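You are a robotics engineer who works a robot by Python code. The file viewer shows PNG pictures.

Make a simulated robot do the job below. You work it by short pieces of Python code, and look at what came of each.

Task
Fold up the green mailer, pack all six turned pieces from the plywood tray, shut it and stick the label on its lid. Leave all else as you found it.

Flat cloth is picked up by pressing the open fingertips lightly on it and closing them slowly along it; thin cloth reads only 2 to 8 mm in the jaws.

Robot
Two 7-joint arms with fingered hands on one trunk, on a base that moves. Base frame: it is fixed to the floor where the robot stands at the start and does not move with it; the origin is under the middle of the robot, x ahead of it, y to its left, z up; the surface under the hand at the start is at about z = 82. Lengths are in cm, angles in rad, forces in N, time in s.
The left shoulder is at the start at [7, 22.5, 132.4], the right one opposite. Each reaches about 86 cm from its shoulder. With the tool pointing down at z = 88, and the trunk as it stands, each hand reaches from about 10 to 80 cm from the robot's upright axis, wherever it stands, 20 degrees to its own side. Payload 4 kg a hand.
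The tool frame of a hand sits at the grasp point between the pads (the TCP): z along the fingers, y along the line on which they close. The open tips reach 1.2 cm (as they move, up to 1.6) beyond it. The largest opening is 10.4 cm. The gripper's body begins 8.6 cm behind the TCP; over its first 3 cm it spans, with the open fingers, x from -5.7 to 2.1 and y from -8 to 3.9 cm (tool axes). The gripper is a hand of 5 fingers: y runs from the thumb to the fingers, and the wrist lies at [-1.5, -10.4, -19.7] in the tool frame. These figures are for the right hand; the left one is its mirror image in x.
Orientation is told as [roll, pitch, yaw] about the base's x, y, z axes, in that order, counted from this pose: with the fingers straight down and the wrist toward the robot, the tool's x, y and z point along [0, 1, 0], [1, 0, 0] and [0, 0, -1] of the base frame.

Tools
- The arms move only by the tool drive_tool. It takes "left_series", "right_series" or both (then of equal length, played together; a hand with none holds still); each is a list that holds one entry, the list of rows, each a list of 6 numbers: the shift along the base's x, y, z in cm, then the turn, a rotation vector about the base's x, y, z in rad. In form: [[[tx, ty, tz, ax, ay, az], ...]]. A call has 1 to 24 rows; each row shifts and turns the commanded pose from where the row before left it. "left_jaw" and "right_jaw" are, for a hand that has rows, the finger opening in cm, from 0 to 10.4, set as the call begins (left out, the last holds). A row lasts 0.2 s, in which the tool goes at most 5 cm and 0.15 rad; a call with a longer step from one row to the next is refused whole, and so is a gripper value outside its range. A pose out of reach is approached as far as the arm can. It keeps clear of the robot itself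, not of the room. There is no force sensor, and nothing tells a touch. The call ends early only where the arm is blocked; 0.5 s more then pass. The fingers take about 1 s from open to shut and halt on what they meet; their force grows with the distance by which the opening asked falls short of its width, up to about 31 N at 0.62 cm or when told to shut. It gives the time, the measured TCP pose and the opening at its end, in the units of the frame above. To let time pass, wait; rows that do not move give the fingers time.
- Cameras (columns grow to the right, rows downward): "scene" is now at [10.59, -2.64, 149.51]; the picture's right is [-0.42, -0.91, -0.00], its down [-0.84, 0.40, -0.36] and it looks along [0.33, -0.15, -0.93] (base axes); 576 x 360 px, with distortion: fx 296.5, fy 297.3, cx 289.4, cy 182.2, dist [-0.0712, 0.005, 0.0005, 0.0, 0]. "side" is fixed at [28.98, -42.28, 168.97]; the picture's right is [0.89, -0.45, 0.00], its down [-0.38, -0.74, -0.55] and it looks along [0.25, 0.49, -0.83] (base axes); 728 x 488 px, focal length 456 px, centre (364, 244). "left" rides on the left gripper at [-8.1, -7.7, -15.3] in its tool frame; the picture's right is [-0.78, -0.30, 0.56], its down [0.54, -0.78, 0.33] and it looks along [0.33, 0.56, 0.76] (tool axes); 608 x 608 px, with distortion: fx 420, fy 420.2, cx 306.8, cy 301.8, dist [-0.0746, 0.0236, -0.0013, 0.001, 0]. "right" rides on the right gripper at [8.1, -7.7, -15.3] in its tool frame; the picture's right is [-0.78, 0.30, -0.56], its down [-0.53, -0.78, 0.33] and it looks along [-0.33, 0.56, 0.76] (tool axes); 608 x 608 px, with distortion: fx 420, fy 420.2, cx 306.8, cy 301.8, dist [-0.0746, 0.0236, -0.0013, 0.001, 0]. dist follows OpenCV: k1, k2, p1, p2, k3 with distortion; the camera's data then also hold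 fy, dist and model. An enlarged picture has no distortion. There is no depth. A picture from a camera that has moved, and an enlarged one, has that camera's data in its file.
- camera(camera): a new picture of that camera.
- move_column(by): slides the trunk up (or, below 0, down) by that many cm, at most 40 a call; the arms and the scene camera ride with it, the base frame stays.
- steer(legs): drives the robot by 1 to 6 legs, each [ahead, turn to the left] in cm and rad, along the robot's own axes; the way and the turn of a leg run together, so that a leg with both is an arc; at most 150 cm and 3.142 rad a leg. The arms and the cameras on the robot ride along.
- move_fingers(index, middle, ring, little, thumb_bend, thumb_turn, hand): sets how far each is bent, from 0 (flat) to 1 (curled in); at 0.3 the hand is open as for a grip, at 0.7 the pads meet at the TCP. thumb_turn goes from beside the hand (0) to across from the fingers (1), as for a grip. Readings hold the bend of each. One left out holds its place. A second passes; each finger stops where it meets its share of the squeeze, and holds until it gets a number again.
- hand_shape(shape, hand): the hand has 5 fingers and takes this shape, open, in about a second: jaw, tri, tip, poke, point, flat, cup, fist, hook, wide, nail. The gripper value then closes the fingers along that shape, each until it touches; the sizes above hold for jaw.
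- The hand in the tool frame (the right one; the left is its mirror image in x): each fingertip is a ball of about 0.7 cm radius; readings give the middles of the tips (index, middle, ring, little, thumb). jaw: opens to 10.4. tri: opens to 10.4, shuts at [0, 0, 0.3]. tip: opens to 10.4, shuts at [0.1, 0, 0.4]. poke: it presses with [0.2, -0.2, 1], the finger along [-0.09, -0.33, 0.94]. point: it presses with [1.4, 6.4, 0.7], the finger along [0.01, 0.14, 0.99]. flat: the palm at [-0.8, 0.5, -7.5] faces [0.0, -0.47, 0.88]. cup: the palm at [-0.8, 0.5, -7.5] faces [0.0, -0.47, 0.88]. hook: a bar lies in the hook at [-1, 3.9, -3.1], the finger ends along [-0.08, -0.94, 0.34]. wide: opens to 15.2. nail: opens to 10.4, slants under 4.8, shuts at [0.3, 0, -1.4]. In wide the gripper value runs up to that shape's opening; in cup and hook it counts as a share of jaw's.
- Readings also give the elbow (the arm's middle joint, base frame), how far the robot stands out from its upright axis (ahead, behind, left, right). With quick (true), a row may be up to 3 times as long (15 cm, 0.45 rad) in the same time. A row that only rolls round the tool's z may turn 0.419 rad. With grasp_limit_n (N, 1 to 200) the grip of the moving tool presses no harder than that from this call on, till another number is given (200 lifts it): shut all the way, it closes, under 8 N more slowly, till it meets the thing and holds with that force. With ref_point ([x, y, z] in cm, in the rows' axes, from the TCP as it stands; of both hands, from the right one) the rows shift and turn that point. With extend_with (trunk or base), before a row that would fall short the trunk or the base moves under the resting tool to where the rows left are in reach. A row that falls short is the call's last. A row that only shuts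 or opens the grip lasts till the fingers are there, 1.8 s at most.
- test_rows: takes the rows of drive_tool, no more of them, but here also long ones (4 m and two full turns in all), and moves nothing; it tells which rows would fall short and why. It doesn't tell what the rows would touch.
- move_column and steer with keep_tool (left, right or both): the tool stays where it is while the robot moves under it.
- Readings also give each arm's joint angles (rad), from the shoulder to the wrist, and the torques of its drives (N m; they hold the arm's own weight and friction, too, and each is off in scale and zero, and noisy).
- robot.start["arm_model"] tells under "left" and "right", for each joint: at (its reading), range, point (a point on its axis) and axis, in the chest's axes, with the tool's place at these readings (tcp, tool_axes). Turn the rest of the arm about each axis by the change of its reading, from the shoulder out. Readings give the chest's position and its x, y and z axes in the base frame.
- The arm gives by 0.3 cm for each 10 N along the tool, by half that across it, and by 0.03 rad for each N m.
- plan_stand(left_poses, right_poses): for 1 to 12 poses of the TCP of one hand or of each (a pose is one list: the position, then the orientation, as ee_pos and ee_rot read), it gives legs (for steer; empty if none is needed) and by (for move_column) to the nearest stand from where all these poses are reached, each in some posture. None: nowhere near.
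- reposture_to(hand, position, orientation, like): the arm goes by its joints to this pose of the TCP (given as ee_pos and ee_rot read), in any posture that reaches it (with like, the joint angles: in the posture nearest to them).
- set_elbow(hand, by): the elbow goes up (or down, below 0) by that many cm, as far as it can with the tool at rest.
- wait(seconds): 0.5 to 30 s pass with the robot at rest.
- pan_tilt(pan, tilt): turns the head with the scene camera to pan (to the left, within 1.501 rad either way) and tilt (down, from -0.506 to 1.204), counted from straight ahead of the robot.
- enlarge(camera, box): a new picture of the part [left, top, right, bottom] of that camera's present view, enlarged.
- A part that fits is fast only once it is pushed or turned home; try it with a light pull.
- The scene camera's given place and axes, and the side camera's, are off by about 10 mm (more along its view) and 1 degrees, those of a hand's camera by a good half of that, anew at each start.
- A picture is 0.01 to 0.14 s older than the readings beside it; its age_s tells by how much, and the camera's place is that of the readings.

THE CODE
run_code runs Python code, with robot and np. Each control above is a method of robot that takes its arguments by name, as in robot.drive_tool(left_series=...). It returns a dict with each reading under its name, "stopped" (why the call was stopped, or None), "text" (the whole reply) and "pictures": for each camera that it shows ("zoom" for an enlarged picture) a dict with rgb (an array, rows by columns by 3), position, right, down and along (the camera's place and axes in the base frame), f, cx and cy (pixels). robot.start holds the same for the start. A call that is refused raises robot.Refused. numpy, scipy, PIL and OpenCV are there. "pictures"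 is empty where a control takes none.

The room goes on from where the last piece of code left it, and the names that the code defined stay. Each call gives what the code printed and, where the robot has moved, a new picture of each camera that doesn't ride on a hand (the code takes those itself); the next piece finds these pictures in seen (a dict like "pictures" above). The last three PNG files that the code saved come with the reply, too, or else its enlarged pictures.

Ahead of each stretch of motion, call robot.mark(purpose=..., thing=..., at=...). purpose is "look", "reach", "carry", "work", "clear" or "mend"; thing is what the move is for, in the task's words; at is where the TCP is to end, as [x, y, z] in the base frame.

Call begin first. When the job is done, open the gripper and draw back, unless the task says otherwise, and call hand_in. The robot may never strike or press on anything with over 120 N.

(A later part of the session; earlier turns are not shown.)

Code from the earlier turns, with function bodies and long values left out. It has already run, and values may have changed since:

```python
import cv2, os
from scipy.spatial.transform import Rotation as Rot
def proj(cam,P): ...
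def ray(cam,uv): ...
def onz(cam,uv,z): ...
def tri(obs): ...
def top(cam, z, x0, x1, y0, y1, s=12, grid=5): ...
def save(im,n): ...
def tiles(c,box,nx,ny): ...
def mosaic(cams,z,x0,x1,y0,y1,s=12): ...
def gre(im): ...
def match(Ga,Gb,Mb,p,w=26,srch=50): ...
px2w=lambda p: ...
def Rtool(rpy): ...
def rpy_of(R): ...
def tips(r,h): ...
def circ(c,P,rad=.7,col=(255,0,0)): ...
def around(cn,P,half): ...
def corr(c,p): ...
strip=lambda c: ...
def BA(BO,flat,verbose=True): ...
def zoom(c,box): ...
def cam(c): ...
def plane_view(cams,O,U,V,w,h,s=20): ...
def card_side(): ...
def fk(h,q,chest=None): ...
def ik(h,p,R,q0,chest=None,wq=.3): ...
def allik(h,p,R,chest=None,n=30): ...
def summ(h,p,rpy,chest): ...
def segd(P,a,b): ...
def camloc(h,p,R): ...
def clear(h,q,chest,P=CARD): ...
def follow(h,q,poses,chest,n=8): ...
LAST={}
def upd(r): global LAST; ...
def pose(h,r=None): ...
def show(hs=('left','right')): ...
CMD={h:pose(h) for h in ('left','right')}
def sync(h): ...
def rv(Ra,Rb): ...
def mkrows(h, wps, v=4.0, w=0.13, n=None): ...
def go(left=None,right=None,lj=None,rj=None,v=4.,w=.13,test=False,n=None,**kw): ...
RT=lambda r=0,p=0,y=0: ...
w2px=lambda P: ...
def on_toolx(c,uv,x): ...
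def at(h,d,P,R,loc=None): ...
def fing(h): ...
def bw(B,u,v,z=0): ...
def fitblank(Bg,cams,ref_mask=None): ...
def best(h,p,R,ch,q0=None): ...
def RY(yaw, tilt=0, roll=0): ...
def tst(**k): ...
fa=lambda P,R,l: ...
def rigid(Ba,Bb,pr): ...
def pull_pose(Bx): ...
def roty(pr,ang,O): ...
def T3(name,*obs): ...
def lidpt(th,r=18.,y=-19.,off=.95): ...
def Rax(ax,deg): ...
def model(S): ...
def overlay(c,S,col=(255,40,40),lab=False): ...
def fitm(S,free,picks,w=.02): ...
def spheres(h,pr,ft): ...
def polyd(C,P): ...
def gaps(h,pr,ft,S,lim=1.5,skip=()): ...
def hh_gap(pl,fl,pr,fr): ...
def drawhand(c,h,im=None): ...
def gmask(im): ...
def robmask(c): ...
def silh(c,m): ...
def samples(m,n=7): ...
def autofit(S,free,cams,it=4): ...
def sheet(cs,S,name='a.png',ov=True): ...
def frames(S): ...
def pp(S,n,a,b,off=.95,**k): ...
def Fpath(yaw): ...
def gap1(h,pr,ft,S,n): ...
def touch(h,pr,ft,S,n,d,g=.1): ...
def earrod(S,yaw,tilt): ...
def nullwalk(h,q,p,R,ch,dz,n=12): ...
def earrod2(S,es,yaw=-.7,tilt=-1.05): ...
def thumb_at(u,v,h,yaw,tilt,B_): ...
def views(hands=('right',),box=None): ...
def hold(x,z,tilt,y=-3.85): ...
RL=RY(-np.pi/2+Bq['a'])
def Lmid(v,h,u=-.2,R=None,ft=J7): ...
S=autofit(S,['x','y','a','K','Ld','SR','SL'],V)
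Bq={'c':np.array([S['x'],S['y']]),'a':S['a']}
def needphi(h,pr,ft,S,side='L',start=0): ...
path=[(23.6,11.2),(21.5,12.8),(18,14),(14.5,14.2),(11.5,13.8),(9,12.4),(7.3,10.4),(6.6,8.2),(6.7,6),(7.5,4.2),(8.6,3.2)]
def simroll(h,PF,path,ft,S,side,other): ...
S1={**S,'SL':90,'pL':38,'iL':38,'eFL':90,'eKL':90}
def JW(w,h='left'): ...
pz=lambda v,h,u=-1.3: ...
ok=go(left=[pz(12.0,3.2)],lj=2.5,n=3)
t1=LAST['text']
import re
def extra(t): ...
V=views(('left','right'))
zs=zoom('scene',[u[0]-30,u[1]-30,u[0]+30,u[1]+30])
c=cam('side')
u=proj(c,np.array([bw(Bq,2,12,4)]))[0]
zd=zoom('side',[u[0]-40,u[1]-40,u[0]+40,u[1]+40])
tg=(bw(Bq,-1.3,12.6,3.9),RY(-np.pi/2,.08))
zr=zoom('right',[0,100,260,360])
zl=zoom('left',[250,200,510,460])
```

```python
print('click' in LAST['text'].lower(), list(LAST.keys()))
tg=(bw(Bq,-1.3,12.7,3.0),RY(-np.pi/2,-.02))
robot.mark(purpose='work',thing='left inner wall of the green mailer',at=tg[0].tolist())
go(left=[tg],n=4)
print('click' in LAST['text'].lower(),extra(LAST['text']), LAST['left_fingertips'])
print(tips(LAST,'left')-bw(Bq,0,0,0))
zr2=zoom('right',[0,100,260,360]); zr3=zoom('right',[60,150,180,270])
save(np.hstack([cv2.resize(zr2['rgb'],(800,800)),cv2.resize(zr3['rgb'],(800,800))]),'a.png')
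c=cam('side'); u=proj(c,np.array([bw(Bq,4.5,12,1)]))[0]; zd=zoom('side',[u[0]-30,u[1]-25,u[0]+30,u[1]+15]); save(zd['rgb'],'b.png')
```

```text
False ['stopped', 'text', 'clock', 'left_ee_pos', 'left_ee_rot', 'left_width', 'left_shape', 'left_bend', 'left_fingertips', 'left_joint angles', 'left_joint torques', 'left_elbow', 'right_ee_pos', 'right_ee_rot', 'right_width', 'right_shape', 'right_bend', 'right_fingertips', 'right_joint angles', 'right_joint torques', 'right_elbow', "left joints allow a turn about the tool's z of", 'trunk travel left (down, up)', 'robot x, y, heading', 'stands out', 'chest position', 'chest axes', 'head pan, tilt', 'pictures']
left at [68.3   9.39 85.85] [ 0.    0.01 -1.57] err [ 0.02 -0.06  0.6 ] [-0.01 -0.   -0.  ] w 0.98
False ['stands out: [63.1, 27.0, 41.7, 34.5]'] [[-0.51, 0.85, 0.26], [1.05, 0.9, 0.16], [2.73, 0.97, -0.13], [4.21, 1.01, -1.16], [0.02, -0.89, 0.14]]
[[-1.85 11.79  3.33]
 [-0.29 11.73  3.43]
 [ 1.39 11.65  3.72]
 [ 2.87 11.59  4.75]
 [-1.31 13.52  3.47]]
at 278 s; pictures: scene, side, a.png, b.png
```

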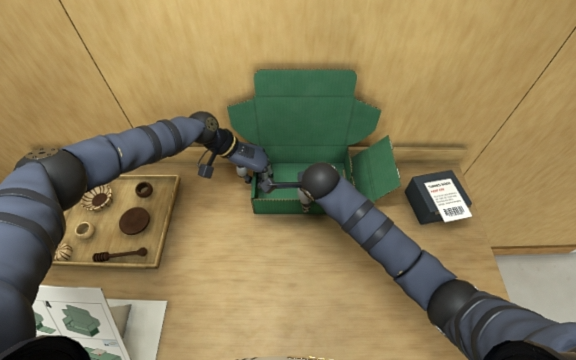

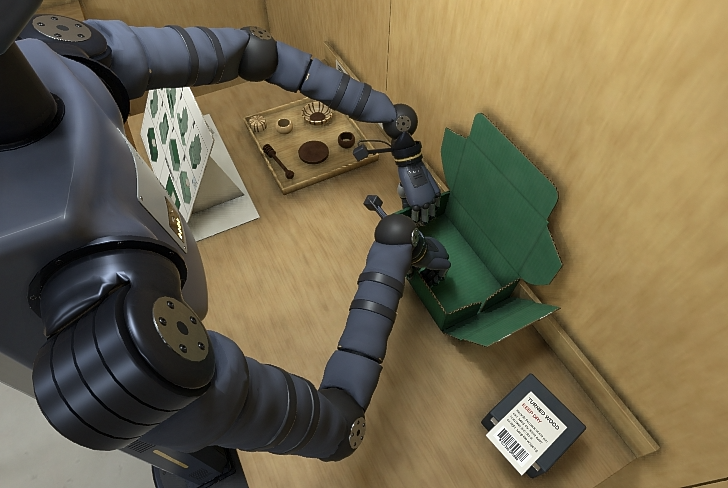

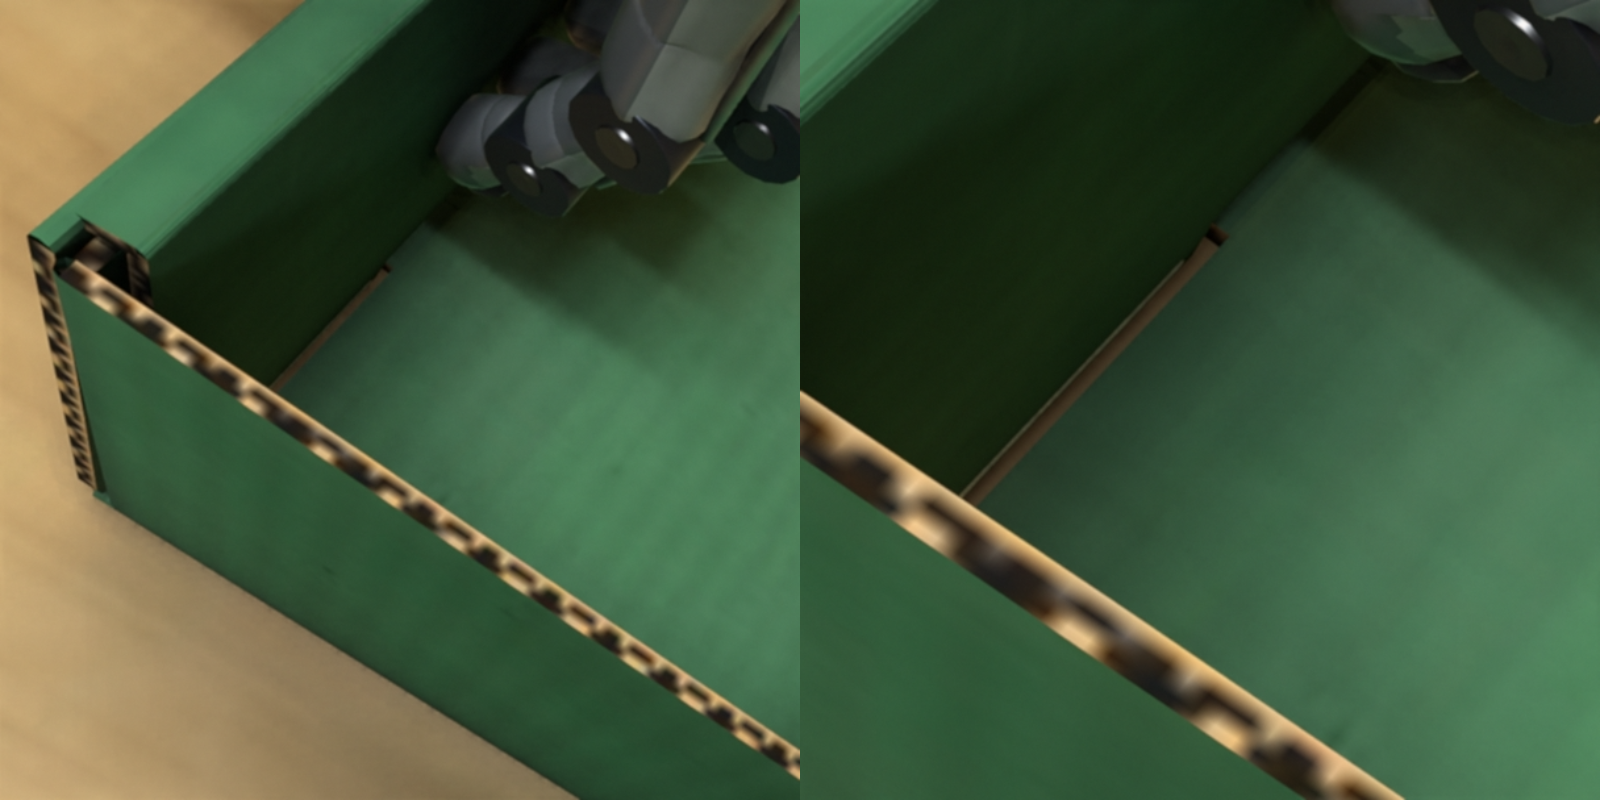

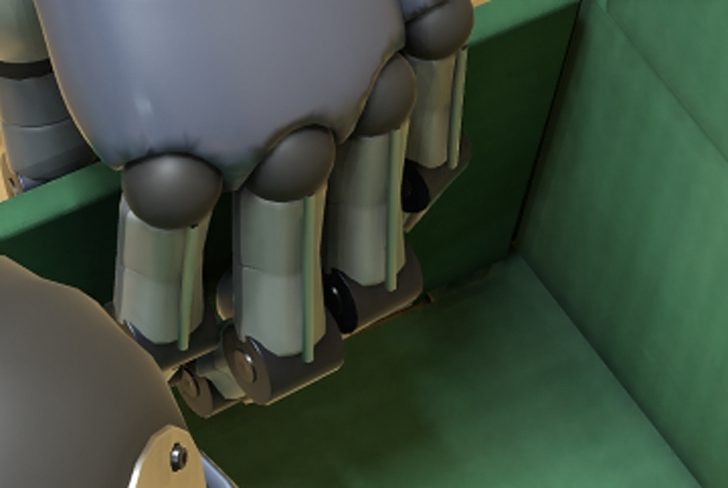

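```python
S.update(SL=90,pL=90,iL=90,eFL=90,eKL=90)
m=model(S); P=np.vstack([m['dR'],m['iR']])
Z=[]
for cn_ in ('side','scene'):
    c=cam(cn_); u=proj(c,P); l,t=u.min(0)-12; r_,b=u.max(0)+12; Z.append(zoom(cn_,[l,t,r_,b]))
S2=autofit(S,['K','Ld','dR','dL','SR','x','y','a'],views(()))
save(np.hstack([cv2.resize(overlay(z,S2),(int(z['rgb'].shape[1]*800/z['rgb'].shape[0]),800),interpolation=cv2.INTER_CUBIC) for z in Z]),'a.png')
print([z['rgb'].shape for z in Z])
m=model(S2); print((m['dR']-bw(Bq,0,0,0)).round(2))
for sr in (54,62,66,70,75,80,90): print(sr,(model({**S2,'SR':sr})['iR'][2:]-bw(Bq,0,0,0)).round(2).tolist())
```

```text
{'K': 90.5, 'Ld': -2.7, 'dR': 10.9, 'dL': -0.3, 'SR': 53.2, 'x': 69.7, 'y': -3.3, 'a': 0.004} n 354 med 0.07
[(488, 728, 3), (358, 576, 3)]
[[  8.67 -11.97   8.03]
 [  8.32 -13.94   8.75]
 [  7.95 -16.4   11.26]
 [  7.65 -18.71  15.22]
 [  7.87 -18.7   21.57]
 [  9.22 -11.97  23.87]]
54 [[8.17, -22.51, 12.97], [8.46, -18.07, 6.86]]
62 [[8.16, -20.61, 14.15], [8.45, -17.07, 7.49]]
66 [[8.15, -19.6, 14.64], [8.45, -16.53, 7.75]]
70 [[8.15, -18.57, 15.06], [8.44, -15.98, 7.97]]
75 [[8.14, -17.23, 15.48], [8.44, -15.28, 8.19]]
80 [[8.13, -15.86, 15.79], [8.44, -14.55, 8.35]]
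90 [[8.12, -13.08, 16.03], [8.43, -13.08, 8.48]]
at 278 s; pictures: none, as the robot has not moved
```

```python
print(CMD['right'][0],pose('right')[0],CMD['left'][0],pose('left')[0])
pl,Rl=pose('left'); pr_,Rr=pose('right')
tl=[(pl+[-1,0,-.05],RL),(pl+[-8,0,-.1],RL)]
tr=[(pr_+[-1,0,-.05],Rr),(pr_+[-8,0,-.1],Rr)]
tst(left=tl,right=tr)
q=np.array(LAST['left_joint angles'])
```

```text
[62.12 -3.89 85.56] [61.94 -3.9  85.87] [68.28  9.45 85.25] [68.3   9.39 85.85]
['every row is in reach']
at 278 s; pictures: scene, side
```

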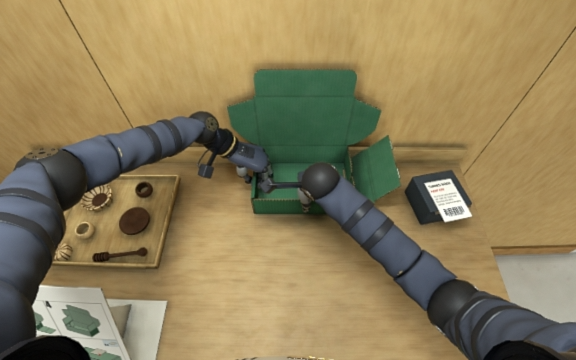

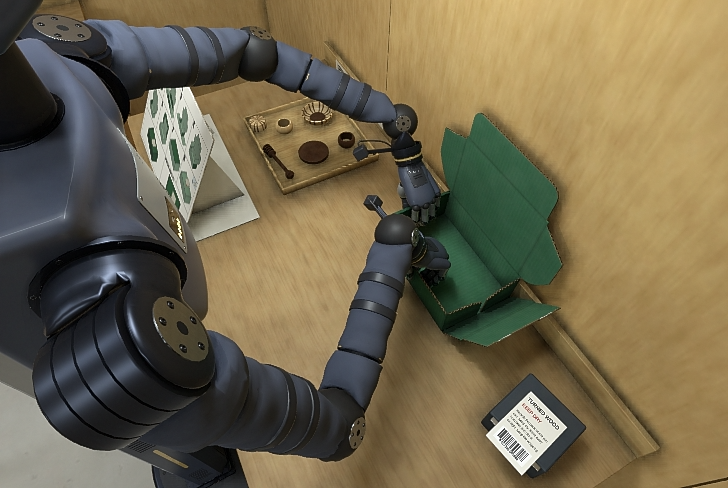

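```python
ch=LAST['chest position']
def cardmin(poses,n=5):
    ch=LAST['chest position']; o=follow('left',np.array(LAST['left_joint angles']),poses,ch,n)
    return [round(float(clear('left',q,ch)),1) for q,e,a in o], o[-1][0].round(2), round(max(e for q,e,a in o),2)
cm=cardmin(tl); print(cm)
if min(cm[0])>4:
    robot.mark(purpose='work',thing='green mailer',at=tl[-1][0].tolist())
    go(left=tl,right=tr,v=1.6)
    show()
    S.update(x=S2['x']-8,y=S2['y'],K=S2['K'],Ld=S2['Ld'],dR=S2['dR'])
    V=views(('left','right'))
    S=autofit(S,['K','Ld','dR','dL','SR','x','y','a'],V[:2]); sheet(V,S)
```

```text
([9.0, 9.0, 9.0, 9.0, 9.0, 8.9, 9.0, 9.0, 9.0, 9.0], array([ 1.13,  0.63, -1.75,  1.43,  1.88, -0.66, -1.08]), np.float64(0.0))
left at [60.48  9.31 85.85] [ 0.   -0.   -1.57] err [ 0.18 -0.08  0.1 ] [-0. -0. -0.] w 0.87
right at [53.91 -4.08 85.87] [0.   0.14 0.06] err [-0.03 -0.18  0.1 ] [ 0. -0.  0.] w 0.02
left [60.48, 9.31, 85.85] [0.003, -0.002, -1.568] w 0.87 jaw elbow [43.77, 40.29, 120.31] q [ 1.13  0.63 -1.75  1.44  1.88 -0.66 -1.07]
right [53.91, -4.08, 85.87] [0.002, 0.142, 0.062] w 0.02 jaw elbow [27.06, -29.51, 101.14] q [ 0.22  0.26 -0.83  1.87 -0.02 -1.47  0.81]
chest [11.71, -0.03, 132.43] card clearance 9.3 t 280.2
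{'K': 86.6, 'Ld': -2.7, 'dR': 11.4, 'dL': 0.0, 'SR': 53.2, 'x': 61.8, 'y': -3.42, 'a': 0.006} n 355 med 0.07
at 280 s; pictures: scene, side, a.png, h_a.png
```

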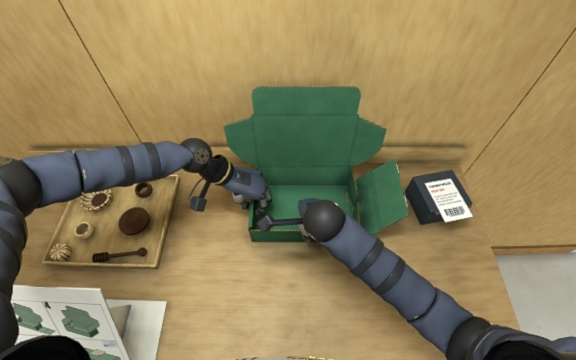

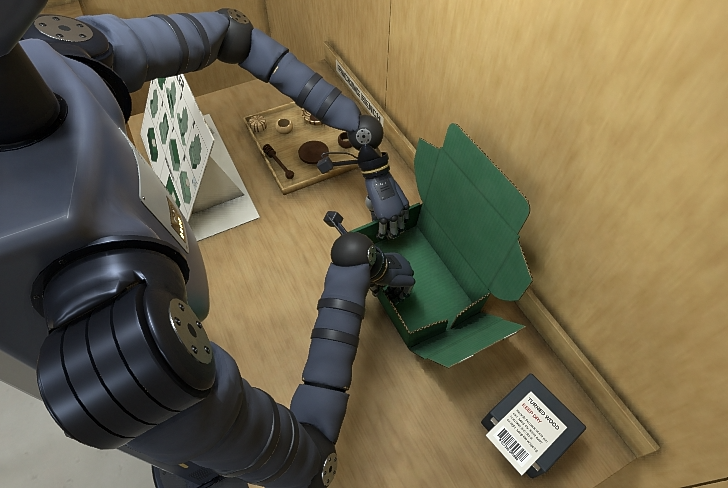

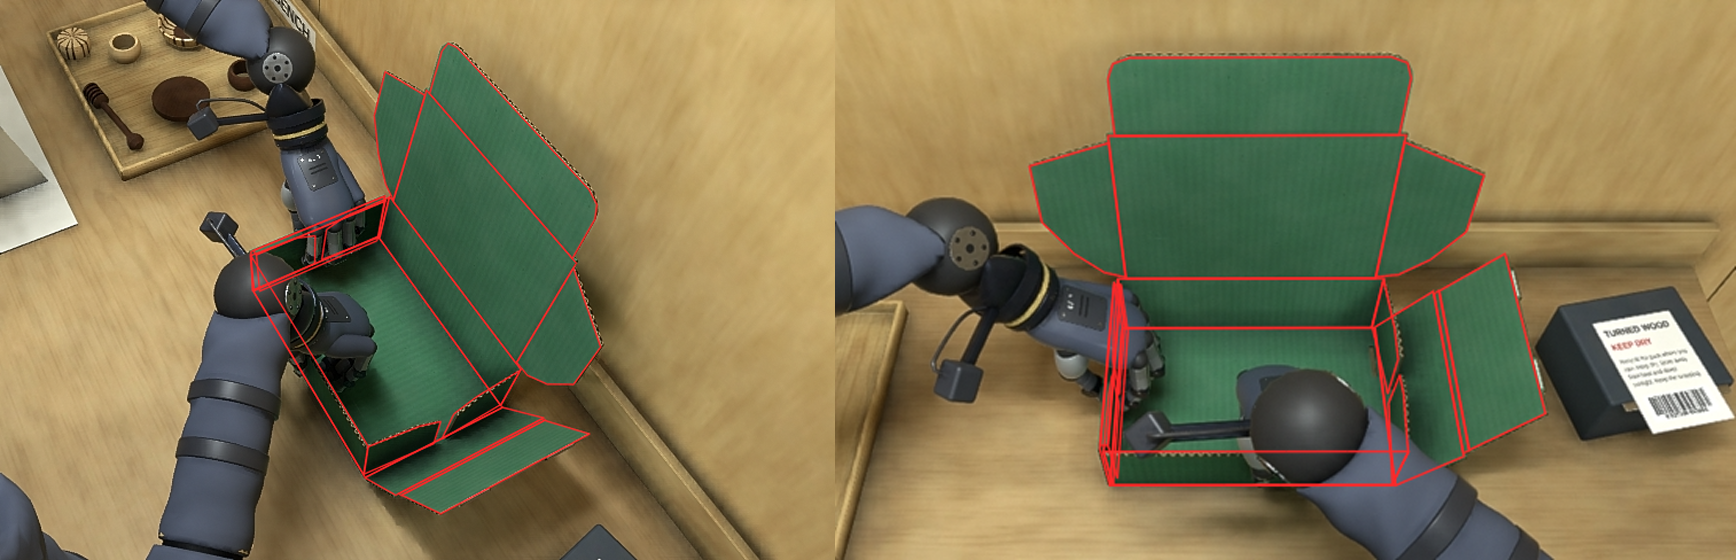

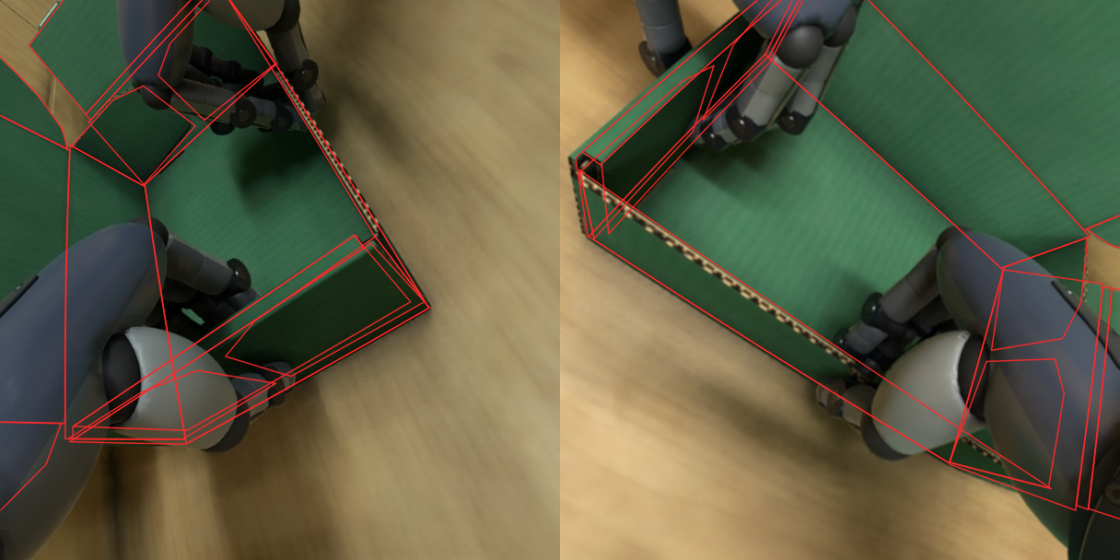

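```python
Bq={'c':np.array([S['x'],S['y']]),'a':S['a']}
m=model(S); print((m['dR']-bw(Bq,0,0,0)).round(2).tolist())
RR_=RY(np.pi/2)
def Rmid(v,h,u=-.2,w=7,R=None): return fa(bw(Bq,u,-v,h),RR_ if R is None else R,JW(w,'right')[1])
p0=pose('right')[0]
way=[(p0+[0,-.3,6],RY(.1,-.08)),(np.array([54.5,-10,97]),RY(.45)),(np.array([57,-20,99]),RY(1.0)),(np.array([59.5,-29,98.8]),RY(1.45)),Rmid(26,13.5),Rmid(25,11.6)]
def chk(h,way,ft,S,n=4,lim=1.5,other=None):
    p,R=CMD[h]
    for p2,R2 in way:
        r_=Rot.from_matrix(R2@R.T).as_rotvec()
        for t in np.linspace(0,1,n+1)[1:]:
            pr=(p+(p2-p)*t,Rot.from_rotvec(r_*t).as_matrix()@R); g=gaps(h,pr,ft,S,lim=lim)
            o=''
            if other is not None:
                o=hh_gap(pr,ft,*other) if h=='left' else hh_gap(*other,pr,ft)
                if o[2]>4: o=''
            if g or o: print(pr[0].round(1),g,o)
        p,R=p2,R2
oth=(pose('left'),np.array(LAST['left_fingertips']))
chk('right',way,JW(7,'right'),S,other=oth)
print([w_[0].round(1).tolist() for w_ in way])
simroll('right',Rmid,[(25,11.6)]+path[1:9],JW(7,'right'),S,'R',lambda p:hh_gap(*oth,p,JW(7,'right')))
tst(right=way+[Rmid(v,h) for v,h in path[1:]])
o=follow('right',np.array(LAST['right_joint angles']),way+[Rmid(v,h) for v,h in path[1:]],LAST['chest position'],4)
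for q,e,a in o[3::4]: print(q.round(2),round(e,2),round(a,3))
```

```text
[[9.18, -11.89, 8.02], [8.87, -13.86, 8.76], [8.65, -16.31, 11.29], [8.61, -18.61, 15.27], [9.25, -18.61, 21.59], [10.79, -11.88, 23.79]]
[ 60.7 -33.1  95.2] {'iR': ('f1', 1.3)} 
[ 60.7 -32.9  94.7] {'iR': ('f1', 0.8)} 
[ 60.7 -32.6  94.2] {'iR': ('f1', 0.3)} 
[[53.9, -4.4, 91.9], [54.5, -10.0, 97.0], [57, -20, 99], [59.5, -29.0, 98.8], [60.7, -33.6, 96.2], [60.7, -32.6, 94.2]]
(np.float64(21.5), np.float64(12.8)) [ 60.6 -29.1  95.4] 67 0 {'iR': ('f1', 0.1)} ('f1', 'f1', 28.9)
(np.float64(18.0), np.float64(14.0)) [ 60.6 -25.6  96.6] 80 0 {'iR': ('f1', 0.1)} ('f1', 'f1', 25.8)
(np.float64(14.5), np.float64(14.2)) [ 60.6 -22.1  96.9] 90 5 {'iR': ('f1', 0.0)} ('f1', 'f1', 22.4)
(np.float64(11.5), np.float64(13.8)) [ 60.6 -19.1  96.4] 90 28 {'iR': ('f1', 0.1)} ('f1', 'f1', 19.4)
(np.float64(9.0), np.float64(12.4)) [ 60.6 -16.6  95.1] 90 52 {'iR': ('tip1', 0.0)} ('f1', 'f1', 16.6)
(np.float64(7.3), np.float64(10.4)) [ 60.6 -14.9  93.1] 90 77 {'iR': ('tip1', 0.0)} ('f1', 'f1', 14.5)
(np.float64(6.6), np.float64(8.2)) [ 60.6 -14.2  90.9] 90 99 {'iR': ('tip0', 0.1)} ('f1', 'f1', 13.4)
(np.float64(6.7), np.float64(6.0)) [ 60.6 -14.3  88.6] 90 119 {'eFR': ('tip4', 1.0), 'iR': ('tip0', 0.1)} ('f1', 'f1', 13.0)
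['every row is in reach']
[ 0.25  0.28 -0.82  2.04 -0.01 -1.59  0.77] 0.0 0.0
[ 0.29  0.56 -0.69  2.22  0.38 -1.42  0.48] 0.0 0.0
[ 0.36  0.89 -0.51  2.03  1.18 -1.18 -0.33] 0.0 0.0
[ 0.5   0.92 -0.47  1.64  1.59 -1.42 -1.11] 0.0 0.0
[ 0.55  0.89 -0.49  1.41  1.62 -1.52 -1.4 ] 0.0 0.0
[ 0.53  0.87 -0.51  1.4   1.6  -1.48 -1.41] 0.0 0.0
[ 0.54  0.84 -0.52  1.49  1.57 -1.47 -1.3 ] 0.0 0.0
[ 0.56  0.81 -0.55  1.56  1.54 -1.46 -1.2 ] 0.0 0.0
[ 0.58  0.76 -0.58  1.61  1.49 -1.45 -1.11] 0.0 0.0
[ 0.59  0.71 -0.61  1.63  1.45 -1.43 -1.06] 0.0 0.0
[ 0.59  0.65 -0.65  1.62  1.4  -1.4  -1.03] 0.0 0.0
[ 0.57  0.61 -0.68  1.59  1.36 -1.36 -1.04] 0.0 0.0
[ 0.56  0.59 -0.7   1.55  1.33 -1.32 -1.07] 0.0 0.0
[ 0.54  0.57 -0.71  1.5   1.33 -1.29 -1.11] 0.0 0.0
[ 0.52  0.57 -0.71  1.45  1.33 -1.27 -1.17] 0.0 0.0
[ 0.51  0.58 -0.7   1.42  1.34 -1.26 -1.21] 0.0 0.0
at 280 s; pictures: scene, side
```

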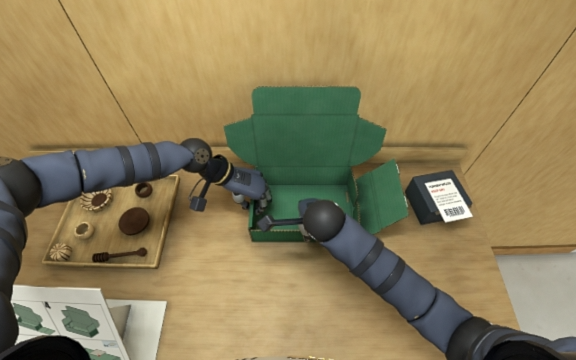

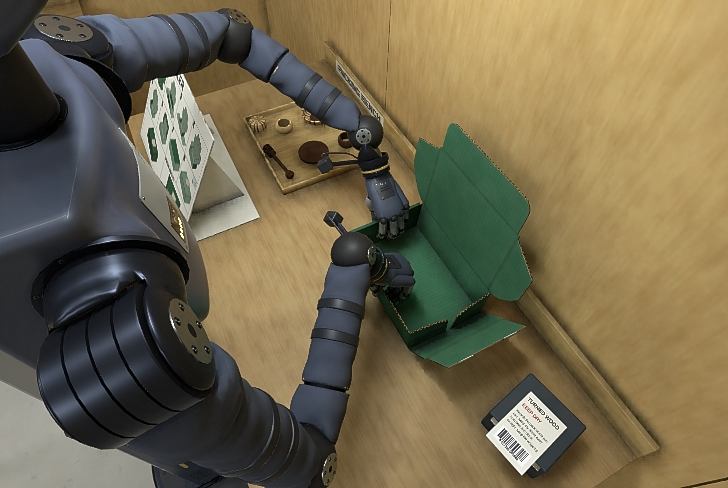

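```python
lb_side=zoom('side',[470,365,600,485]); lb_scene=zoom('scene',[398,160,484,236])
print(lb_side['rgb'].shape,lb_scene['rgb'].shape)
save(lb_side['rgb'],'a.png'); save(lb_scene['rgb'],'b.png')
```

```text
(488, 728, 3) (358, 576, 3)
at 280 s; pictures: a.png, b.png
```

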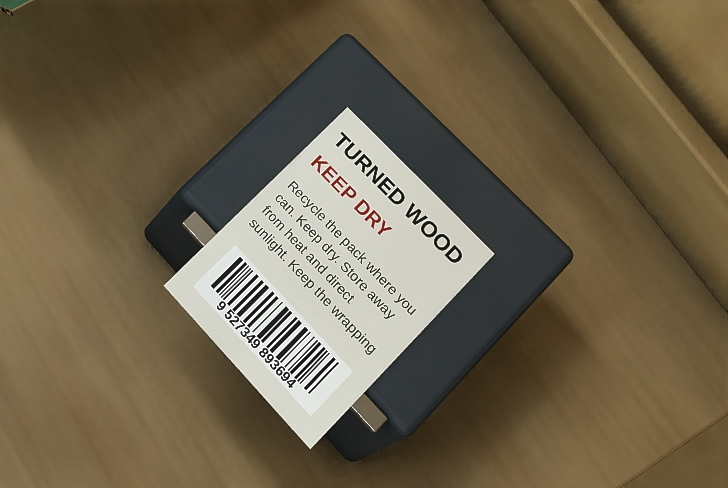

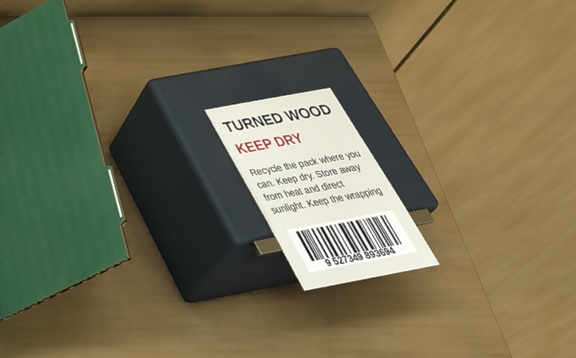

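```python
LB={}
for n_,a_,b_ in [('farL',(347,107),(205.5,109.5)),('farR',(494.5,254),(330,88.5)),('nearL',(163.5,286),(304.5,290.5)),('nearR',(310,448.5),(439.5,264.5)),('plateL',(183,222),(262,253)),('plateR',(375,432),(432,221)),('topFL',(346,35),(149,80)),('topFR',(573,255),(337,49))]:
    LB[n_]=T3(n_,(lb_side,a_),(lb_scene,b_))
print(np.linalg.norm(LB['farL']-LB['farR']),np.linalg.norm(LB['farL']-LB['nearL']),np.linalg.norm(LB['nearR']-LB['farR']))
```

```text
farL [ 65.98 -34.97  89.71] [0.06 0.06]
farR [ 67.57 -42.43  89.58] [0.09 0.09]
nearL [ 54.85 -37.29  89.55] [0.05 0.05]
nearR [ 56.4  -44.71  89.57] [0.07 0.07]
plateL [ 56.96 -35.64  89.68] [0.07 0.07]
plateR [ 59.12 -45.41  89.31] [0.06 0.06]
topFL [ 68.12 -32.42  89.44] [0. 0.]
topFR [ 70.6  -43.92  89.23] [0.07 0.07]
7.633512270951234 11.364241467156985 11.406500374168957
at 280 s; pictures: none, as the robot has not moved
```

```python
robot.mark(purpose='reach',thing='right side wall of the green mailer',at=Rmid(26,13.5)[0].tolist())
go(right=[(p0+[0,0,.3],CMD['right'][1])],rj=7,n=1)
go(right=way[:5],v=3.5,w=.14)
show()
V=views(('left','right'))
S=autofit(S,['K','Ld','dR','SR','x','y','a','F'],V[:2]); sheet(V,S)
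```

```text
right at [53.93 -4.2  86.26] [0.   0.14 0.06] err [ 0.02 -0.12  0.09] [-0. -0.  0.] w 0.46
right at [ 60.51 -33.83  96.19] [-0.   -0.01  1.57] err [-0.16 -0.21  0.04] [ 0.01 -0.    0.  ] w 6.98
left [60.53, 9.38, 85.8] [0.003, -0.002, -1.568] w 0.77 jaw elbow [43.77, 40.29, 120.31] q [ 1.13  0.63 -1.75  1.43  1.88 -0.66 -1.07]
right [60.51, -33.83, 96.19] [-0.001, -0.01, 1.575] w 6.98 jaw elbow [31.13, -48.55, 116.28] q [ 0.57  0.93 -0.56  1.42  1.68 -1.48 -1.41]
chest [11.79, -0.06, 132.28] card clearance 9.2 t 284.3
{'K': 86.5, 'Ld': -2.7, 'dR': 11.5, 'SR': 53.1, 'x': 62.09, 'y': -3.39, 'a': 0.028, 'F': 84.4} n 420 med 0.06
at 284 s; pictures: scene, side, a.png, h_a.png
```

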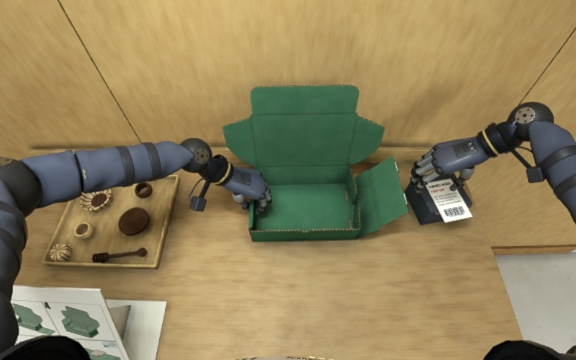

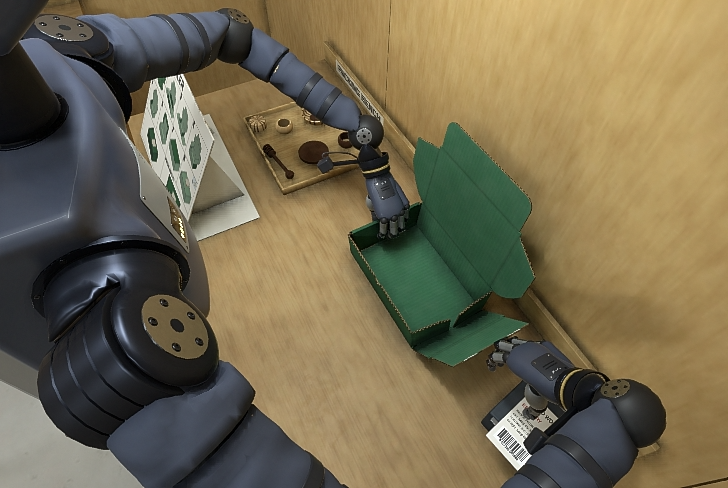

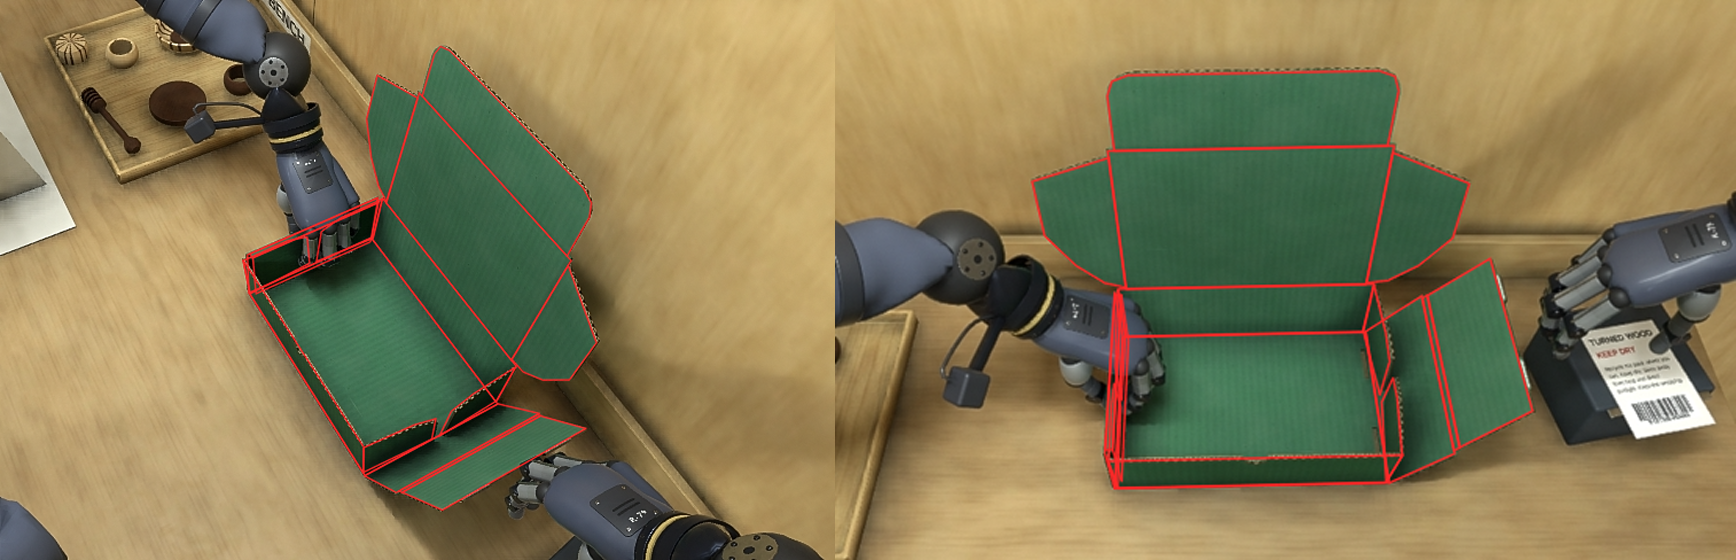

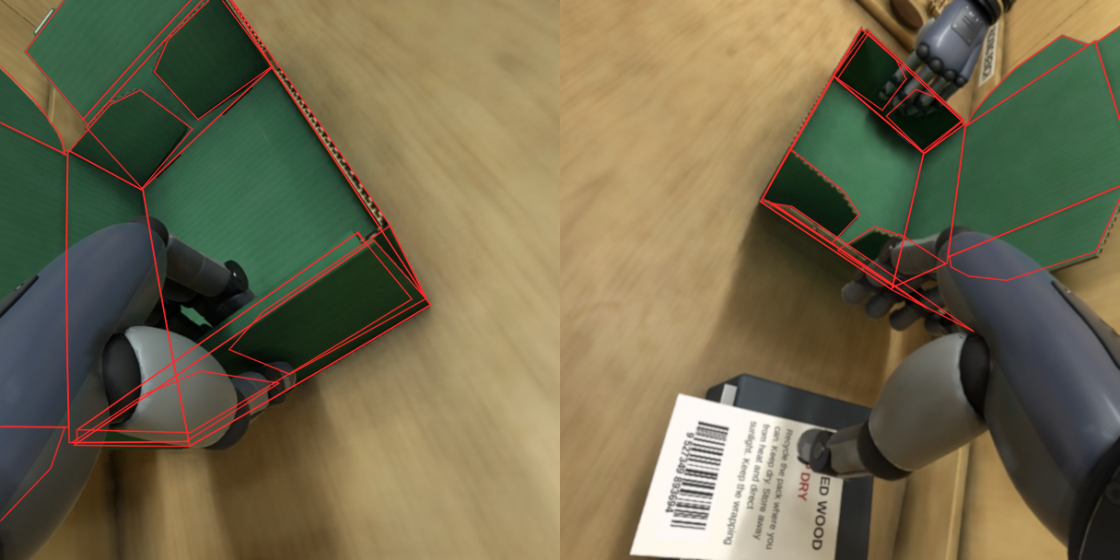

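```python
Bq={'c':np.array([S['x'],S['y']]),'a':S['a']}
c=cam('scene'); u=proj(c,np.array([bw(Bq,-9.3,0,7)]))[0]; z1=zoom('scene',[u[0]-30,u[1]-18,u[0]+30,u[1]+18])
c=cam('side'); u=proj(c,np.array([bw(Bq,-9.3,0,7)]))[0]; z2=zoom('side',[u[0]-40,u[1]-30,u[0]+40,u[1]+30])
z3=zoom('left',[220,200,480,460]); z4=zoom('right',[280,20,460,200])
save(np.hstack([cv2.resize(z1['rgb'],(785,488)),z2['rgb']]),'a.png'); save(np.hstack([z3['rgb'],z4['rgb']]),'b.png')
print(LAST['left_fingertips'],LAST['left_bend'])
```

```text
[[-0.57, 0.94, 0.33], [1.1, 0.91, 0.19], [2.63, 0.94, -0.27], [4.14, 0.88, -1.24], [-0.1, -0.87, 0.2]] [0.7, 0.7, 0.7, 0.7, 0.67, 1.0]
at 284 s; pictures: a.png, b.png
```

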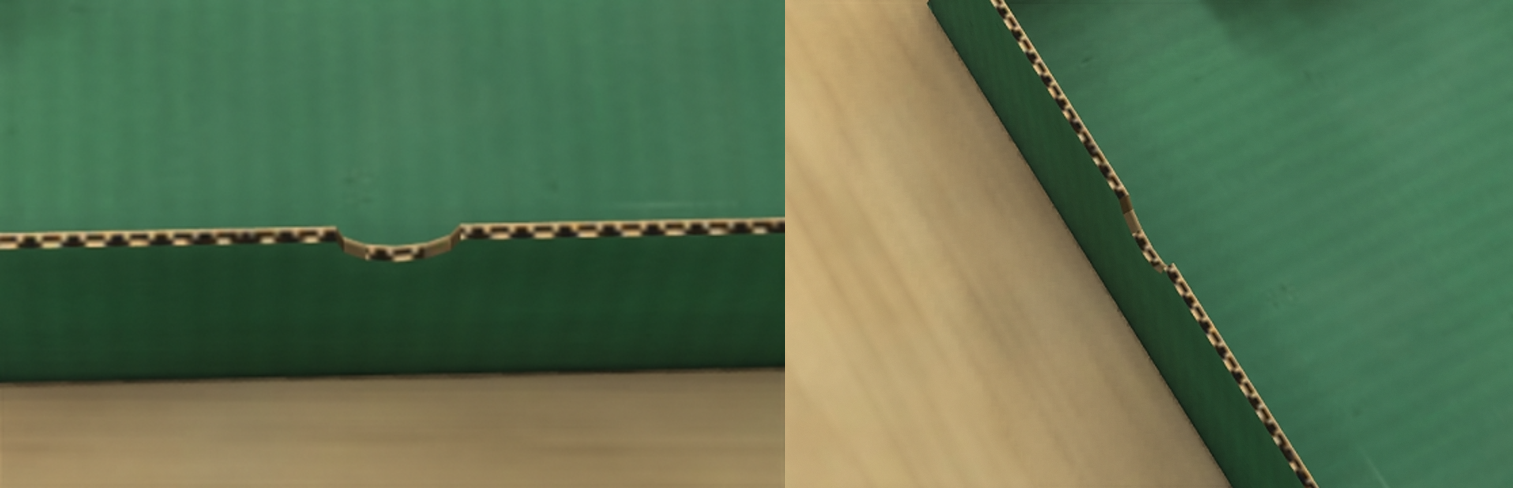

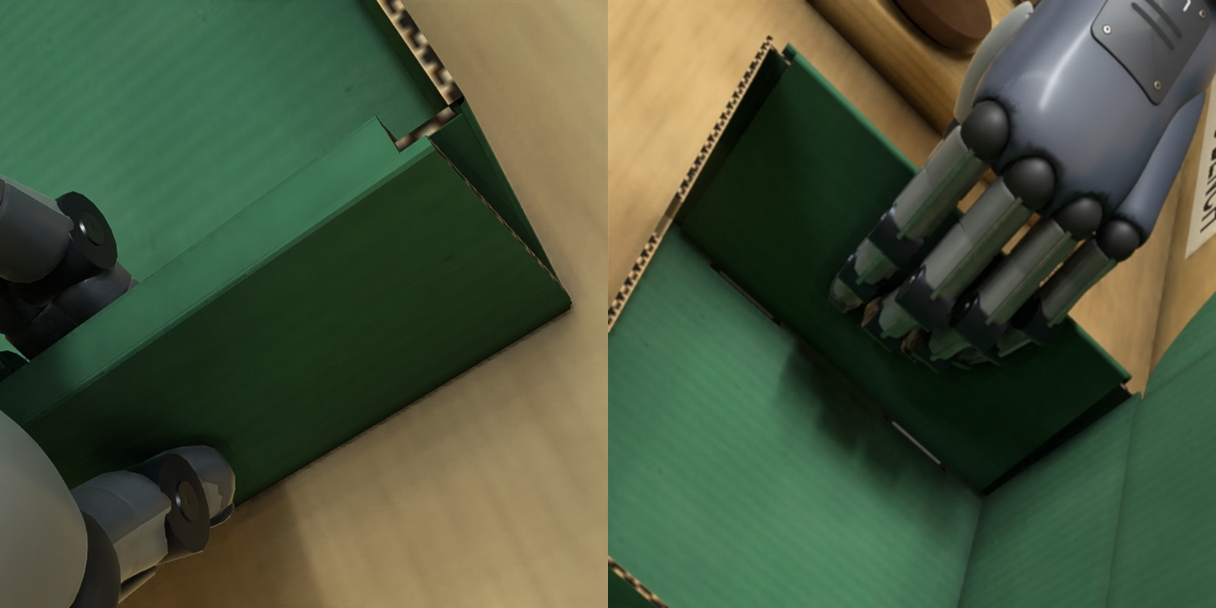

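```python
RR_=RY(np.pi/2+S['a'])
robot.mark(purpose='work',thing='right side wall of the green mailer',at=Rmid(7.3,10.4)[0].tolist())
go(right=[Rmid(v,h) for v,h in [(24.5,12.0),(22.5,12.4),(21,13.1)]+path[2:7]],v=1.6)
show()
S1={**S,'SR':90,'pR':60,'iR':17,'eFR':90,'eKR':90}
V=views(('left','right'))
sheet(V,S1,ov=False)
```

```text
right at [ 61.03 -14.89  93.2 ] [-0.  -0.   1.6] err [-0.09  0.03  0.15] [ 0. -0.  0.] w 7.03
left [60.52, 9.24, 85.84] [0.001, -0.002, -1.568] w 0.81 jaw elbow [43.77, 40.29, 120.31] q [ 1.13  0.63 -1.75  1.43  1.89 -0.66 -1.07]
right [61.03, -14.89, 93.2] [-0.002, -0.001, 1.599] w 7.03 jaw elbow [35.82, -40.72, 110.82] q [ 0.62  0.62 -0.73  1.56  1.4  -1.35 -1.06]
chest [11.75, -0.02, 132.28] card clearance 9.1 t 287.5
at 287 s; pictures: scene, side, a.png, h_a.png
```

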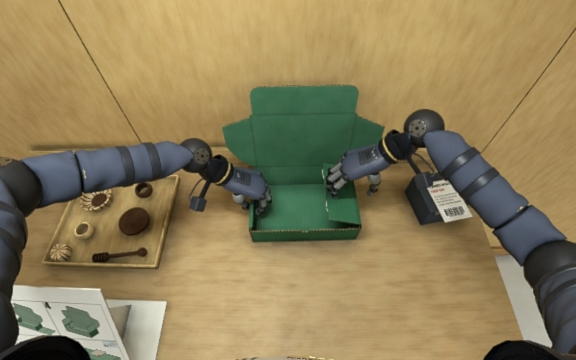

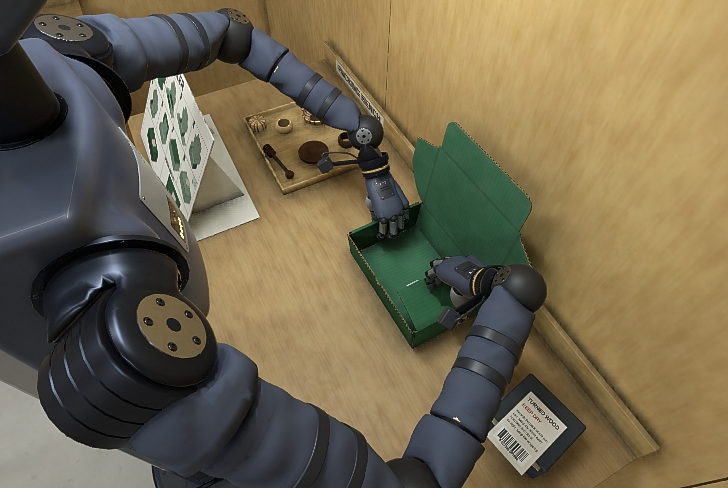

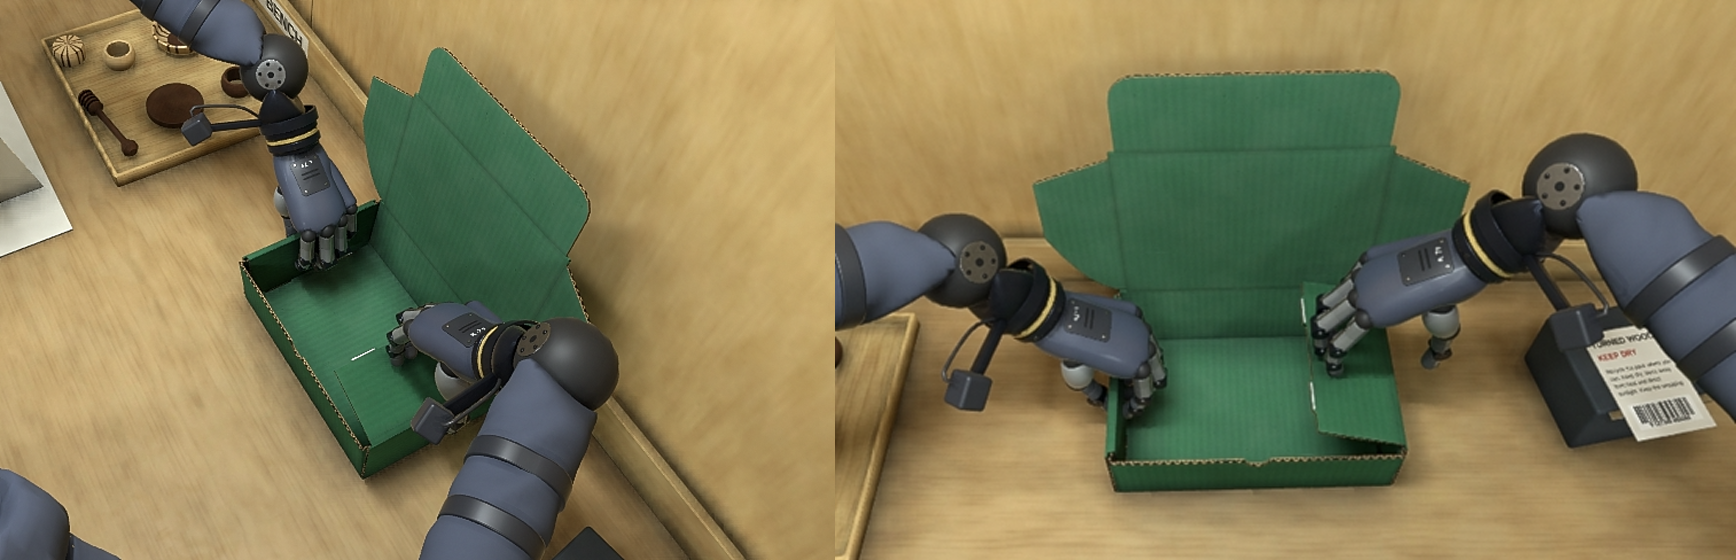

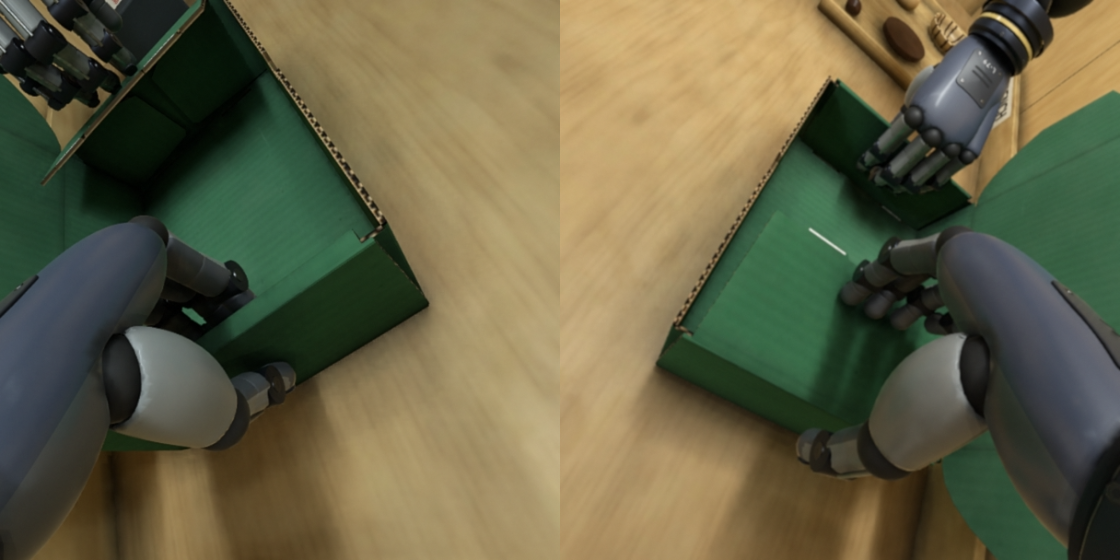

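```python
S=autofit(S1,['K','Ld','x','y','a','F'],V[:2]); Bq={'c':np.array([S['x'],S['y']]),'a':S['a']}
RR_=RY(np.pi/2+S['a'])
pzr=lambda v,h,t=0:(bw(Bq,-1.3,-v,h),RY(np.pi/2+S['a'],t))
robot.mark(purpose='work',thing='right inner wall of the green mailer',at=pzr(12.6,3.8)[0].tolist())
ok=go(right=[Rmid(v,h,w=6) for v,h in [(6.6,8.2),(6.7,6.0)]],rj=6,v=1.2)
if ok: ok=go(right=[Rmid(v,h,w=4.5) for v,h in [(7.5,4.6),(8.0,3.5)]],rj=4.5,v=1.2)
if ok: ok=go(right=[pzr(11.9,3.7,.04)],rj=2.5,n=2)
if ok: ok=go(right=[pzr(12.6,4.0,.08)],rj=0,n=5)
print(LAST['right_fingertips']); 
def loc(P): 
    c,s=np.cos(Bq['a']),np.sin(Bq['a']); d=np.atleast_2d(P)-bw(Bq,0,0,0); return np.c_[c*d[:,0]+s*d[:,1],-s*d[:,0]+c*d[:,1],d[:,2]].round(2)
print(loc(tips(LAST,'right')))
zl=zoom('left',[60,0,320,260]); zr=zoom('right',[100,200,360,460])
save(np.hstack([cv2.resize(zl['rgb'],(800,800)),cv2.resize(zr['rgb'],(800,800))]),'a.png')
```

```text
{'K': 86.1, 'Ld': -2.1, 'x': 62.06, 'y': -3.34, 'a': 0.034, 'F': 84.0} n 293 med 0.07
right at [ 61.04 -13.38  90.6 ] [-0.02  0.01  1.6 ] err [-0.09  0.4   1.95] [-0.01 -0.02 -0.  ] w 5.62
STOPPED stopped in row 3 (right hand): the arm was blocked; the commanded pose is now the measured one
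[[0.59, 3.08, 0.35], [-1.11, 3.11, 0.44], [-2.72, 2.92, 0.16], [-4.11, 3.12, -1.12], [0.09, -2.94, 0.17]]
[[ -1.1   -7.2    7.87]
 [  0.6   -7.19   7.81]
 [  2.2   -7.38   8.13]
 [  3.57  -7.12   9.43]
 [ -0.65 -13.21   8.35]]
at 290 s; pictures: scene, side, a.png
```

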